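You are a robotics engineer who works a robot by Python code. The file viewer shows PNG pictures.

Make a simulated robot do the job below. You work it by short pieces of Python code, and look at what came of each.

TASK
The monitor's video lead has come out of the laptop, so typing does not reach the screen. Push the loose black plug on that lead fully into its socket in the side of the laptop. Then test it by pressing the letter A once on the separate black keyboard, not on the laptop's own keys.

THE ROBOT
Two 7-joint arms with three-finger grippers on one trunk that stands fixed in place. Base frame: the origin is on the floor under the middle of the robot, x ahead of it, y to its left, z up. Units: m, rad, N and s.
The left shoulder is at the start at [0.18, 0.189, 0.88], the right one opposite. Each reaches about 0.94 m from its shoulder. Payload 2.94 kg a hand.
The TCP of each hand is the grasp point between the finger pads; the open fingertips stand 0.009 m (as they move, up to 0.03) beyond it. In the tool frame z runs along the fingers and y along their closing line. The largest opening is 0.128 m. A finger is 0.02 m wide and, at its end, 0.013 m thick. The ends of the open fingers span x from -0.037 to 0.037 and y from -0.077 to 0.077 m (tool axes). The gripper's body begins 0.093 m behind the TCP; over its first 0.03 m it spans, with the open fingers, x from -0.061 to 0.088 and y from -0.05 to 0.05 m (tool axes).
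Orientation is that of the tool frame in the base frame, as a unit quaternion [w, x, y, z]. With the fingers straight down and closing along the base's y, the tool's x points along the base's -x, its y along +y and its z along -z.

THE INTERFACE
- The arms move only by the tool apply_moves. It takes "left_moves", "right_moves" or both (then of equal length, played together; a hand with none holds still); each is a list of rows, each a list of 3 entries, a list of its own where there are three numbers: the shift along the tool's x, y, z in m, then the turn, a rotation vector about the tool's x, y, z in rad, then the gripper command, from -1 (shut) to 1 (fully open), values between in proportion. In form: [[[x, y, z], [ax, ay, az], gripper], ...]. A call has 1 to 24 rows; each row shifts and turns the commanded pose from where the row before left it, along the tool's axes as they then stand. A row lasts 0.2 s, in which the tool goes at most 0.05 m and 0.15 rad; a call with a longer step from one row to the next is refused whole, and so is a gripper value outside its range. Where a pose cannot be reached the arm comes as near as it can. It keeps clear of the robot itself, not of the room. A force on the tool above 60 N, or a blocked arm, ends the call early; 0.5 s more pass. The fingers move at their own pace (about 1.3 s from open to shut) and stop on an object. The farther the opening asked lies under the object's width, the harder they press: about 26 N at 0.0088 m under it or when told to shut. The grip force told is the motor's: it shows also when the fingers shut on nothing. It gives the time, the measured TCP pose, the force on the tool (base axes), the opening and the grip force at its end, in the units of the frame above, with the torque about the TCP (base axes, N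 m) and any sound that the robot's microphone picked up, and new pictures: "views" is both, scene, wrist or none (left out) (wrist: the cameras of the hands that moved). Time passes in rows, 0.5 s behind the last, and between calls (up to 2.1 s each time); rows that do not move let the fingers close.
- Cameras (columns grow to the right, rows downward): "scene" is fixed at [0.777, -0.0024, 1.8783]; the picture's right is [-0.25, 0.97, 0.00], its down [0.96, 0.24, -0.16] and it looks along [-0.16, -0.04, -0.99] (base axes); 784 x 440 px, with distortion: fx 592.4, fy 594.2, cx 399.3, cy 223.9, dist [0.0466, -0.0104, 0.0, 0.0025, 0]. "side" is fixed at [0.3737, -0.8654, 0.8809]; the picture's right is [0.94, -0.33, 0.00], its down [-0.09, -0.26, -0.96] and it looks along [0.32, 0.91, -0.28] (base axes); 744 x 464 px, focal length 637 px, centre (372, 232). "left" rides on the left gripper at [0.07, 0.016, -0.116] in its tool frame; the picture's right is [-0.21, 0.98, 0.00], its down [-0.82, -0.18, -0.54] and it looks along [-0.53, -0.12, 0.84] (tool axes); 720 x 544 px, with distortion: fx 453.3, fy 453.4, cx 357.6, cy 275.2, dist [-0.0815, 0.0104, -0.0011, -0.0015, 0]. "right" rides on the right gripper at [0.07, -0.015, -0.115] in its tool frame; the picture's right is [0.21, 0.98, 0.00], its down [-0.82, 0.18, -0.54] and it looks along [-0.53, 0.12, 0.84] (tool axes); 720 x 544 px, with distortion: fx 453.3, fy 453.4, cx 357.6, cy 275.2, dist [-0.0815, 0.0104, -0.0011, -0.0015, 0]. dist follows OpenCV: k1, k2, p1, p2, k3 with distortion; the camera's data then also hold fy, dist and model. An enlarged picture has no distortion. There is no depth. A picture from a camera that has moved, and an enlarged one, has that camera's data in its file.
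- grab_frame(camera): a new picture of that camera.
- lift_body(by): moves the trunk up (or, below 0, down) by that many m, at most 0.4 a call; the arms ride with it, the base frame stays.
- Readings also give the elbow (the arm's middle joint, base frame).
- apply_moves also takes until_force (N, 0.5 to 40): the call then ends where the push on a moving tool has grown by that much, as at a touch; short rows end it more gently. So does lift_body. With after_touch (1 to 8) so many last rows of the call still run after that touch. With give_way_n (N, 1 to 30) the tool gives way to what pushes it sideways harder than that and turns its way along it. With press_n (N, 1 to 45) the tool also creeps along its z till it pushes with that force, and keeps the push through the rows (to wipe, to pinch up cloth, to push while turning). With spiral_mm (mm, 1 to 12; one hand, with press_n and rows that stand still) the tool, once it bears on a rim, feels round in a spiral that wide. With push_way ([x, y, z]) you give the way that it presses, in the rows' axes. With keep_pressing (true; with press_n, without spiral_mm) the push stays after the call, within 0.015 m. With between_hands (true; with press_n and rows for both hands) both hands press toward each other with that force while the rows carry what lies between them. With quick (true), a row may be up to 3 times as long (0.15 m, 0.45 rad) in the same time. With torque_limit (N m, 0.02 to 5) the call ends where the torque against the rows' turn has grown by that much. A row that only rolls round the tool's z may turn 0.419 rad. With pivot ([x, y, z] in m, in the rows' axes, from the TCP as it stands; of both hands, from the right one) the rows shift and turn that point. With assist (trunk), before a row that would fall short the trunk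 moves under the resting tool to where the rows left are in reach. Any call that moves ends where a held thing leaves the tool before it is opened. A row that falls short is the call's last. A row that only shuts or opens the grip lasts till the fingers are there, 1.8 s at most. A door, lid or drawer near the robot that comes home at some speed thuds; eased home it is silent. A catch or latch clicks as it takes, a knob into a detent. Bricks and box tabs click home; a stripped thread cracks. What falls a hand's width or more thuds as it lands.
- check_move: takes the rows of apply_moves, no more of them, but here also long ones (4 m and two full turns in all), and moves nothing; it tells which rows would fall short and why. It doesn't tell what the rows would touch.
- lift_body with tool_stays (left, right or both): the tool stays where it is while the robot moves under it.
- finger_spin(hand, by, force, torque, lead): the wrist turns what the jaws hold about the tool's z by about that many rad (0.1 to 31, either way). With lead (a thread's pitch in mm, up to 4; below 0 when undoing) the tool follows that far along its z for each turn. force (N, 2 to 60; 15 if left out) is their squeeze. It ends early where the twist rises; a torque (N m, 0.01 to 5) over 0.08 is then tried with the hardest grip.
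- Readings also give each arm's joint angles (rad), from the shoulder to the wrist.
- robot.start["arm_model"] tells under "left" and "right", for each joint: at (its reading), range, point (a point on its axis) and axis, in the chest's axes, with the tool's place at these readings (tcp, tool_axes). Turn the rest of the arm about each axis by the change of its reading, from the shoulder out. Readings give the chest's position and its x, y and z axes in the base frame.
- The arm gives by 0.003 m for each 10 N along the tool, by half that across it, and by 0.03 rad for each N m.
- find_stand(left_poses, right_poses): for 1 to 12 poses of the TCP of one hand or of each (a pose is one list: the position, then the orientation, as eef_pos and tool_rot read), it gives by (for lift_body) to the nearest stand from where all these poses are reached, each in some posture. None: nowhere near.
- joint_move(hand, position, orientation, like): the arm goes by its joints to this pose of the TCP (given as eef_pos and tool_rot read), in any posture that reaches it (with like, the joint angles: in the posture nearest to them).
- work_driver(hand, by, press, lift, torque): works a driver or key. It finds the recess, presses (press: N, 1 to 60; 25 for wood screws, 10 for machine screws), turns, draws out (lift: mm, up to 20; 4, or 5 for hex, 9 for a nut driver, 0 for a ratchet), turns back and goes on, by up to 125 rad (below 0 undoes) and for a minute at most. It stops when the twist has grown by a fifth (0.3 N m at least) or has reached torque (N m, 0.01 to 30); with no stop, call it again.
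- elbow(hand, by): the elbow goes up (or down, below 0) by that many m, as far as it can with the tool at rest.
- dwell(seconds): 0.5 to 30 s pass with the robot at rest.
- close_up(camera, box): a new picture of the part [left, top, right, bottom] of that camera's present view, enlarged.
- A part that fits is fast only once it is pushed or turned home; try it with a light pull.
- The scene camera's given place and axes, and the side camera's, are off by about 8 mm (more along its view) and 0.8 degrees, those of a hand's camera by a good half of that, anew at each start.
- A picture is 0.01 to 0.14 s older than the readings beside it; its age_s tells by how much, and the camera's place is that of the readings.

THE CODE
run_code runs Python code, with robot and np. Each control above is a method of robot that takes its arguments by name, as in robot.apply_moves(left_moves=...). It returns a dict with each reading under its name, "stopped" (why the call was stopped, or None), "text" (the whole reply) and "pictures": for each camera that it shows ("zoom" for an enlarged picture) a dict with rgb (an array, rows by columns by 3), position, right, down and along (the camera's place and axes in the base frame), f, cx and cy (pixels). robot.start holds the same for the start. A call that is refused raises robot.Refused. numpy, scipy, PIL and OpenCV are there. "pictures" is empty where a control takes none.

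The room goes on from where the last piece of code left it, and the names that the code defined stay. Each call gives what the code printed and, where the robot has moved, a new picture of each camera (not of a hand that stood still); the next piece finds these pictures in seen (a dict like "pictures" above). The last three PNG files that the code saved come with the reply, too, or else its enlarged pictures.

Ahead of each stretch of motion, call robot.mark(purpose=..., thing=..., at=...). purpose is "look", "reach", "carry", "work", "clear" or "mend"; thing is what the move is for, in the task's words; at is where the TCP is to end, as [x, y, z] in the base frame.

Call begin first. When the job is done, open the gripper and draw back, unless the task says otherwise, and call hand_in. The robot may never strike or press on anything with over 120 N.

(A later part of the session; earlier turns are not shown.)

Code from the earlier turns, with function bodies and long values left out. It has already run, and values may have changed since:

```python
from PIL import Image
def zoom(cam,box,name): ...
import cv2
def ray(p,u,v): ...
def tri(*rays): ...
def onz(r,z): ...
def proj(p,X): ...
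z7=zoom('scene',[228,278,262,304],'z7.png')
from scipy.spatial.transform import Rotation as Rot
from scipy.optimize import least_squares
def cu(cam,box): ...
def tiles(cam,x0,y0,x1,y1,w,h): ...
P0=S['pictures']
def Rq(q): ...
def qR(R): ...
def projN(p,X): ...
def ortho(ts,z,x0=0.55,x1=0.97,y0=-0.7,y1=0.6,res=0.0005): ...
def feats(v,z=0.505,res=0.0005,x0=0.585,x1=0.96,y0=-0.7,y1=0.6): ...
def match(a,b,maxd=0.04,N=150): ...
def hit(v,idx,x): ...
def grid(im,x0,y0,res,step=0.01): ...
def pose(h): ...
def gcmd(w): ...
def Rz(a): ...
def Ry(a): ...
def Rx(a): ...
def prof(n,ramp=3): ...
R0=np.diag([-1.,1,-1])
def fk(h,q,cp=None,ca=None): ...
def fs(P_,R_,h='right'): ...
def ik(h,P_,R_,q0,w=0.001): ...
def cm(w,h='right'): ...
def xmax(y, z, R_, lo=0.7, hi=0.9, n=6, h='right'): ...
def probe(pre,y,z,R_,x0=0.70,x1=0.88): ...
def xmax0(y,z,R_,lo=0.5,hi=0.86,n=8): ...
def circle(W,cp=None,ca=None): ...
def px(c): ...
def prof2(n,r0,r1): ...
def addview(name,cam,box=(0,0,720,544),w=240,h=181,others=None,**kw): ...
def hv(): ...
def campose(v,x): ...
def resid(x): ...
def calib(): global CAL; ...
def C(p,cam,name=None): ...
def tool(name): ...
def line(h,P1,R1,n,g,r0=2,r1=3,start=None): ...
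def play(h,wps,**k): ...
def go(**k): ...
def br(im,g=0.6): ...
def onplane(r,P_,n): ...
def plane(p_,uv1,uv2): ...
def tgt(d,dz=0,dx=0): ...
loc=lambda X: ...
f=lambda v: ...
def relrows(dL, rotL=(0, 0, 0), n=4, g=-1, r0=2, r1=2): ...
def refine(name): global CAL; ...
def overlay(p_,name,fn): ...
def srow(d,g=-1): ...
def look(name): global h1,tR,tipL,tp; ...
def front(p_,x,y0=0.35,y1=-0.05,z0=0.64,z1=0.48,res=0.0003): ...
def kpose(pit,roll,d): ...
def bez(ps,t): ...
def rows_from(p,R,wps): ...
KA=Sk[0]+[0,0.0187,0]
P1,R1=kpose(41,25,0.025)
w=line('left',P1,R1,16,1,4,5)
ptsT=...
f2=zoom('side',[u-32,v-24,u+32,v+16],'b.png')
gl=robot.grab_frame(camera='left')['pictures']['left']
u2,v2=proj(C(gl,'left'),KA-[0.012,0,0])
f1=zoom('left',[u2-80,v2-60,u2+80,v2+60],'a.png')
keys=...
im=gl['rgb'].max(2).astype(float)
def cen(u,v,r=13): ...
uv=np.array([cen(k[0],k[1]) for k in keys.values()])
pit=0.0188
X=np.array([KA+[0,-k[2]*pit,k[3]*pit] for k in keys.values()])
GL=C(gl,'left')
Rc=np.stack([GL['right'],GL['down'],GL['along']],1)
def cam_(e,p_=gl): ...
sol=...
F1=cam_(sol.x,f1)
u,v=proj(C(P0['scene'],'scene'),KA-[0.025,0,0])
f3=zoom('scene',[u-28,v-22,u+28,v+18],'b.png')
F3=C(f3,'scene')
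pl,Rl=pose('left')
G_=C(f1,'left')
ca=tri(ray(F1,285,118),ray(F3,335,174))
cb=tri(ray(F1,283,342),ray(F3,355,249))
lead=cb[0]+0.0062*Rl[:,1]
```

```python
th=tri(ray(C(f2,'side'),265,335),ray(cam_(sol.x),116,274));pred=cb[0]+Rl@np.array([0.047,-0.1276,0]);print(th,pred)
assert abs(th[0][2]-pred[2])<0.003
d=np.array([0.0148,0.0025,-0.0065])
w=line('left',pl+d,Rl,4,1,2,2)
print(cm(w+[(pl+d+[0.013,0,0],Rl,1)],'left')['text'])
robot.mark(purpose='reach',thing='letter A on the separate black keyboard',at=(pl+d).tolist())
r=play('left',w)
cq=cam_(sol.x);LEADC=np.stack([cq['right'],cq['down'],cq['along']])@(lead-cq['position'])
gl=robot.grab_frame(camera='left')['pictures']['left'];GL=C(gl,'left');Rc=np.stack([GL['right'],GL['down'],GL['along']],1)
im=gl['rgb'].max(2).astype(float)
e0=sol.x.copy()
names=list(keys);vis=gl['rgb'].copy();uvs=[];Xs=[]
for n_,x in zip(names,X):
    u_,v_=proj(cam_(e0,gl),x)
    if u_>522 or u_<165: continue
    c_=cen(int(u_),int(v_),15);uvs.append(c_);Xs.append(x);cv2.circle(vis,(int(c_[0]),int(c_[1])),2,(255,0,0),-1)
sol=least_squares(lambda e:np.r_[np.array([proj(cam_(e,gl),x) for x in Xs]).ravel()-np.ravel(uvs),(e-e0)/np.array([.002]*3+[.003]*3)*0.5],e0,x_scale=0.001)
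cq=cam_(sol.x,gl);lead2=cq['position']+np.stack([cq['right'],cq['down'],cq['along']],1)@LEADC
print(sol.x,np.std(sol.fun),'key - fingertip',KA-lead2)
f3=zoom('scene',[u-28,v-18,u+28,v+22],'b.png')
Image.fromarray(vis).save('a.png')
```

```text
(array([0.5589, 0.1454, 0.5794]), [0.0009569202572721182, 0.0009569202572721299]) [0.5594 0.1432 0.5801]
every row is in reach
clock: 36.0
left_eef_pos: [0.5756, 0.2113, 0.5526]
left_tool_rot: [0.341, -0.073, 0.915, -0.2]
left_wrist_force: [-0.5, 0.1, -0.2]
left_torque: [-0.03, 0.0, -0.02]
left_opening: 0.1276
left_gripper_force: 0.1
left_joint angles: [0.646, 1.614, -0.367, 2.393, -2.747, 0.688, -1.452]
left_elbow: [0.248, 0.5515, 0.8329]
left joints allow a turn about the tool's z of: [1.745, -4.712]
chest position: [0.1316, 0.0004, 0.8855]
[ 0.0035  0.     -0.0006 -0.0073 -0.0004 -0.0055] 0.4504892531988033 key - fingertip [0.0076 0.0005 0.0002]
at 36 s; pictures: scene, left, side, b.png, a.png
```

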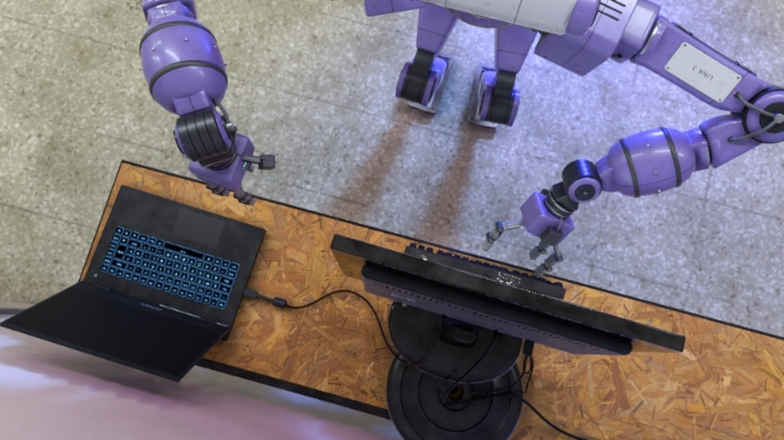

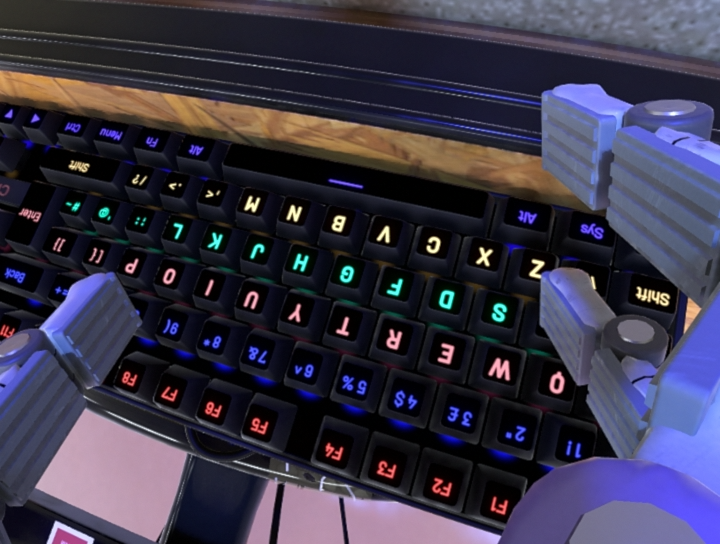

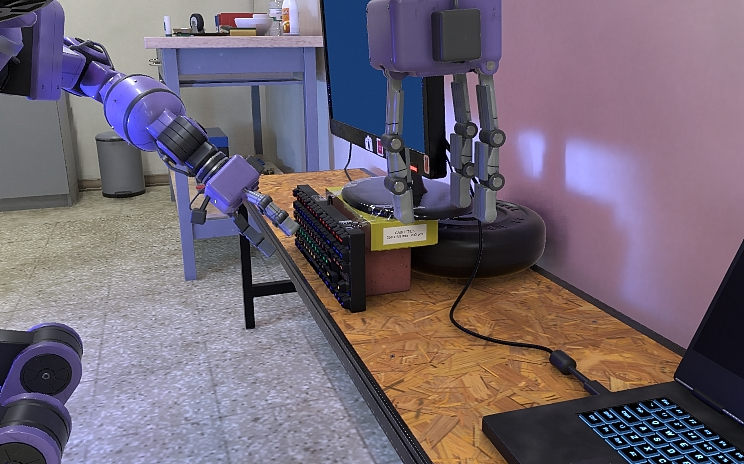

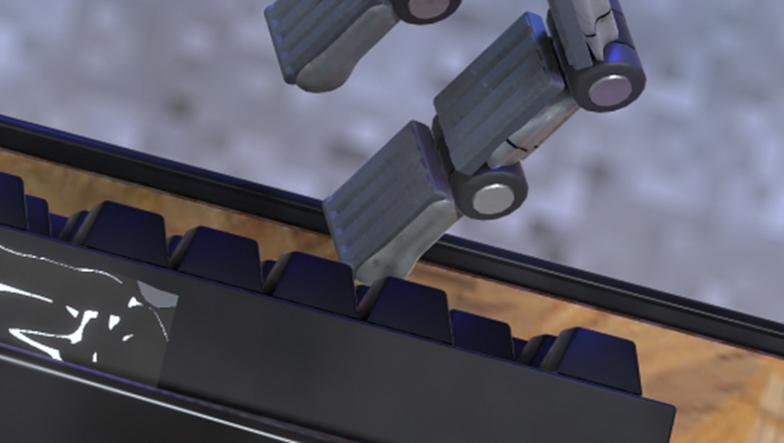

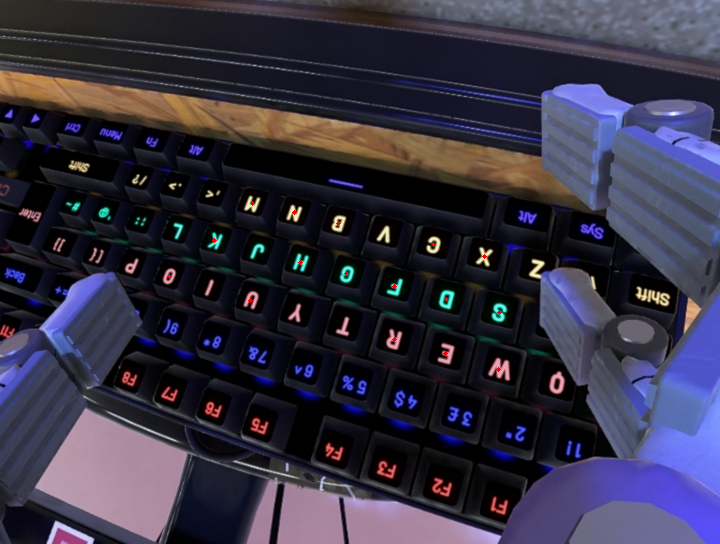

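```python
pl,Rl=pose('left')
def lrow(dx): return [(Rl.T@np.array([dx/1000,0,0])).tolist(),[0,0,0],1]
rows=[lrow(t) for t in (4.5,4.5,2.2,-5,-5,-5,-5)]
robot.mark(purpose='work',thing='letter A on the separate black keyboard',at=(pl+[0.0112,0,0]).tolist())
r=go(left_moves=rows,until_force=4,after_touch=4)
b=zoom('side',[300,0,460,150],'b.png')
```

```text
clock: 37.9
left_eef_pos: [0.5661, 0.2103, 0.5525]
left_tool_rot: [0.342, -0.075, 0.914, -0.203]
left_wrist_force: [0.8, 0.9, -0.2]
left_torque: [-0.01, 0.0, 0.01]
left_opening: 0.1276
left_gripper_force: 0.1
left_joint angles: [0.499, 1.501, -0.182, 2.41, -2.677, 0.737, -1.607]
left_elbow: [0.22, 0.551, 0.8017]
left joints allow a turn about the tool's z of: [1.571, -4.189]
chest position: [0.1316, 0.0004, 0.8853]
heard: click
at 38 s; pictures: scene, left, side, b.png
```

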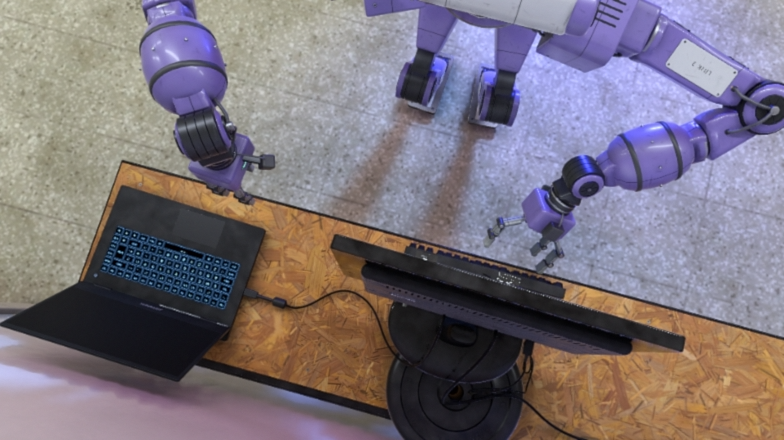

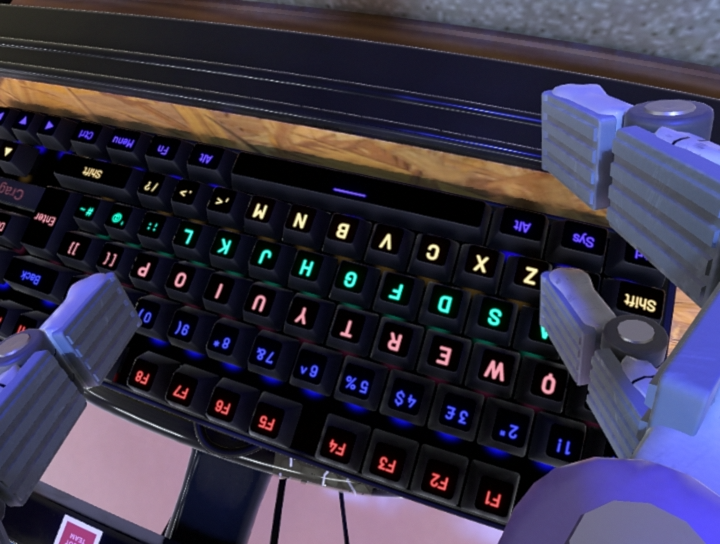

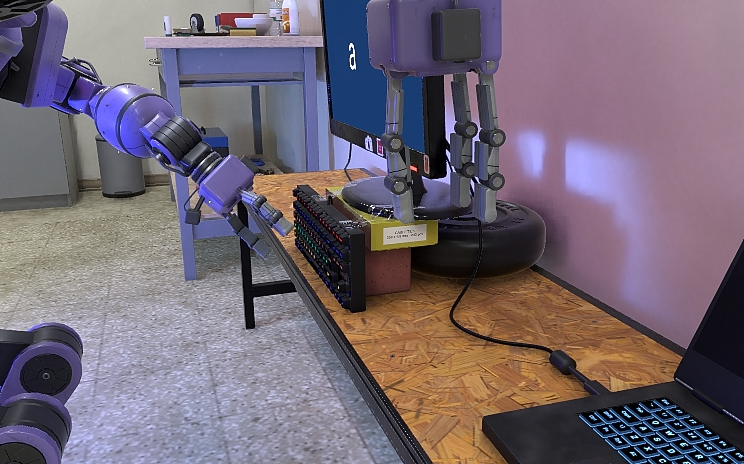

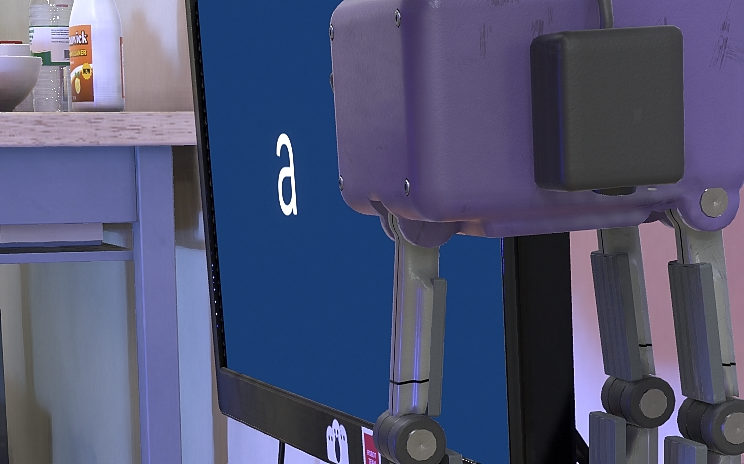

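```python
pl,Rl=pose('left')
P1=np.array([0.52,0.22,0.64]);R1=Rx(np.radians(-15))@Ry(np.radians(-15))@R0
w=line('left',P1,R1,7,1,2,3)
t=cm(w)['text'];print(t)
xs=np.array([(P_+ptsT@R_.T)[:,0] for P_,R_,g in w]);print(xs.round(3))
if t.startswith('every') and xs[:,0].max()<0.602:
    robot.mark(purpose='clear',thing='separate black keyboard',at=P1.tolist())
    r=play('left',w)
a=zoom('scene',[228,272,298,322],'a.png')
b=zoom('side',[300,0,460,150],'b.png')
```

```text
right hand would fall short: row 1, 2, 3, 4, 5, 6, 7 (row 1: the arm would meet the robot's body; short by 0.323 m and 0.995 rad; the last pose is in reach with the trunk moved by 0.25 m; with assist the robot looks for a place from which the rows are in reach)
[[0.596 0.554 0.539 0.575 0.551 0.519]
 [0.589 0.544 0.527 0.567 0.552 0.524]
 [0.581 0.534 0.517 0.559 0.553 0.529]
 [0.574 0.524 0.506 0.55  0.553 0.534]
 [0.566 0.515 0.496 0.541 0.554 0.539]
 [0.561 0.509 0.49  0.535 0.555 0.542]
 [0.558 0.506 0.487 0.532 0.555 0.544]]
at 38 s; pictures: scene, side, a.png, b.png
```

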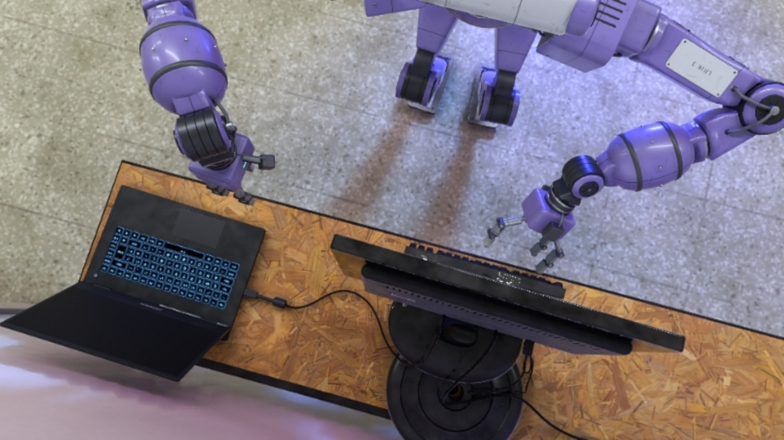

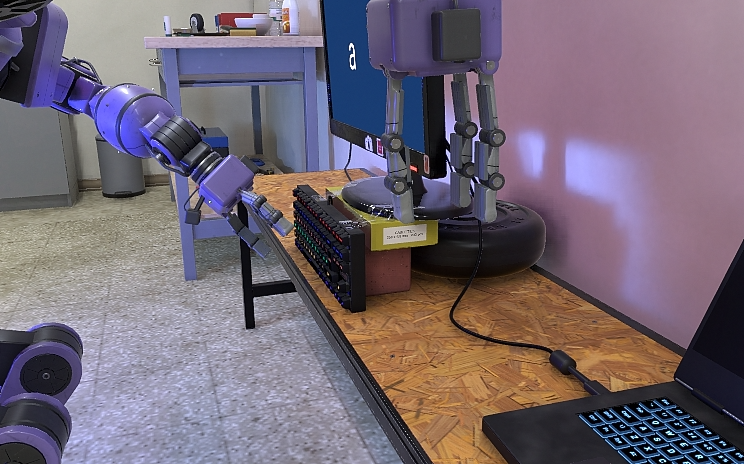

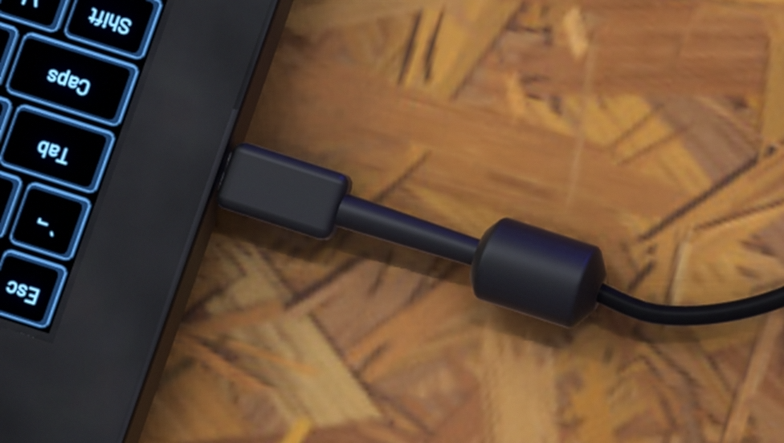

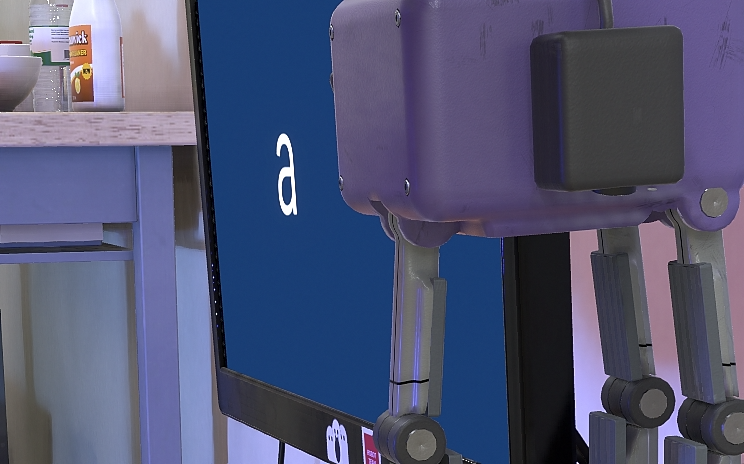

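```python
t=cm(w,'left')['text'];print(t)
if t.startswith('every'):
    robot.mark(purpose='clear',thing='separate black keyboard',at=P1.tolist())
    r=play('left',w)
a=zoom('scene',[228,278,262,304],'a.png')
b=zoom('side',[300,0,460,150],'b.png')
g0,g1=[cv2.cvtColor(x['rgb'][:,:240],cv2.COLOR_RGB2GRAY).astype(np.float32) for x in (z7,a)]
print('laptop shift mm',np.array(cv2.phaseCorrelate(g0,g1)[0])*1360/a['f'])
```

```text
every row is in reach
clock: 39.8
left_eef_pos: [0.5211, 0.2189, 0.6406]
left_tool_rot: [0.129, -0.017, 0.983, -0.13]
left_wrist_force: [1.3, -0.3, 0.6]
left_torque: [0.01, 0.0, 0.01]
left_opening: 0.1276
left_gripper_force: 0.0
left_joint angles: [0.661, 2.168, -0.117, 2.398, -1.524, 0.661, -2.051]
left_elbow: [0.2743, 0.5015, 1.0324]
left joints allow a turn about the tool's z of: [0.873, -5.236]
chest position: [0.1314, 0.0005, 0.8862]
laptop shift mm [-0.0141 -0.0029]
at 40 s; pictures: scene, left, side, a.png, b.png
```

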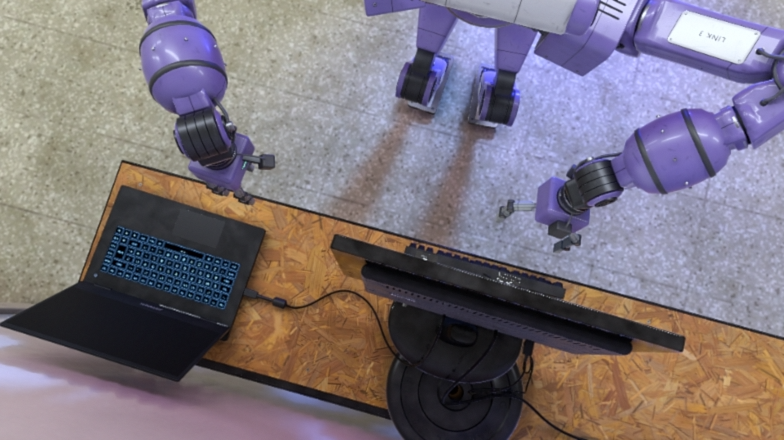

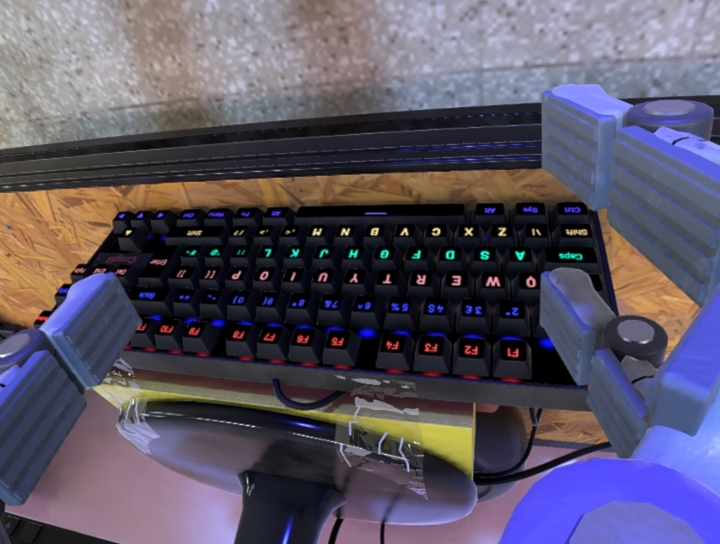

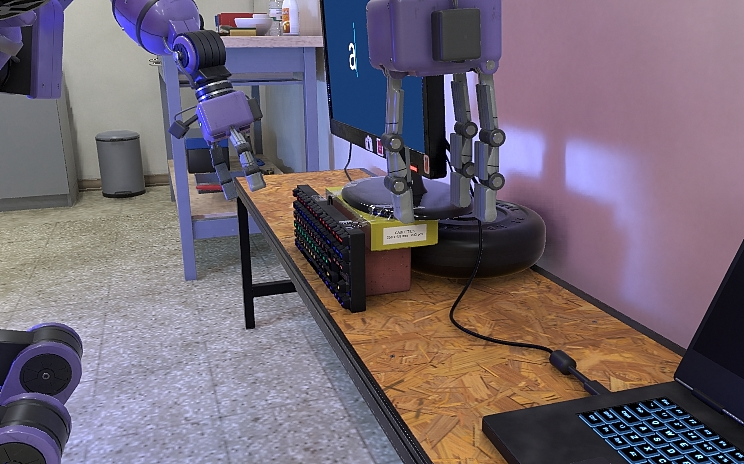

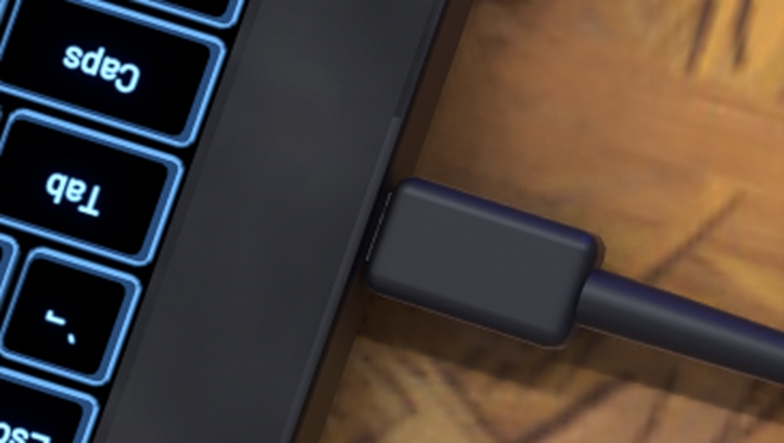

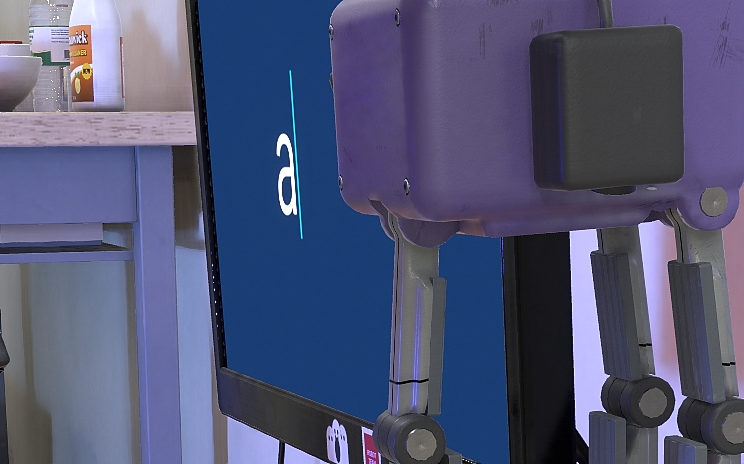

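Request:
hand_in()

```text
Handed in.
```

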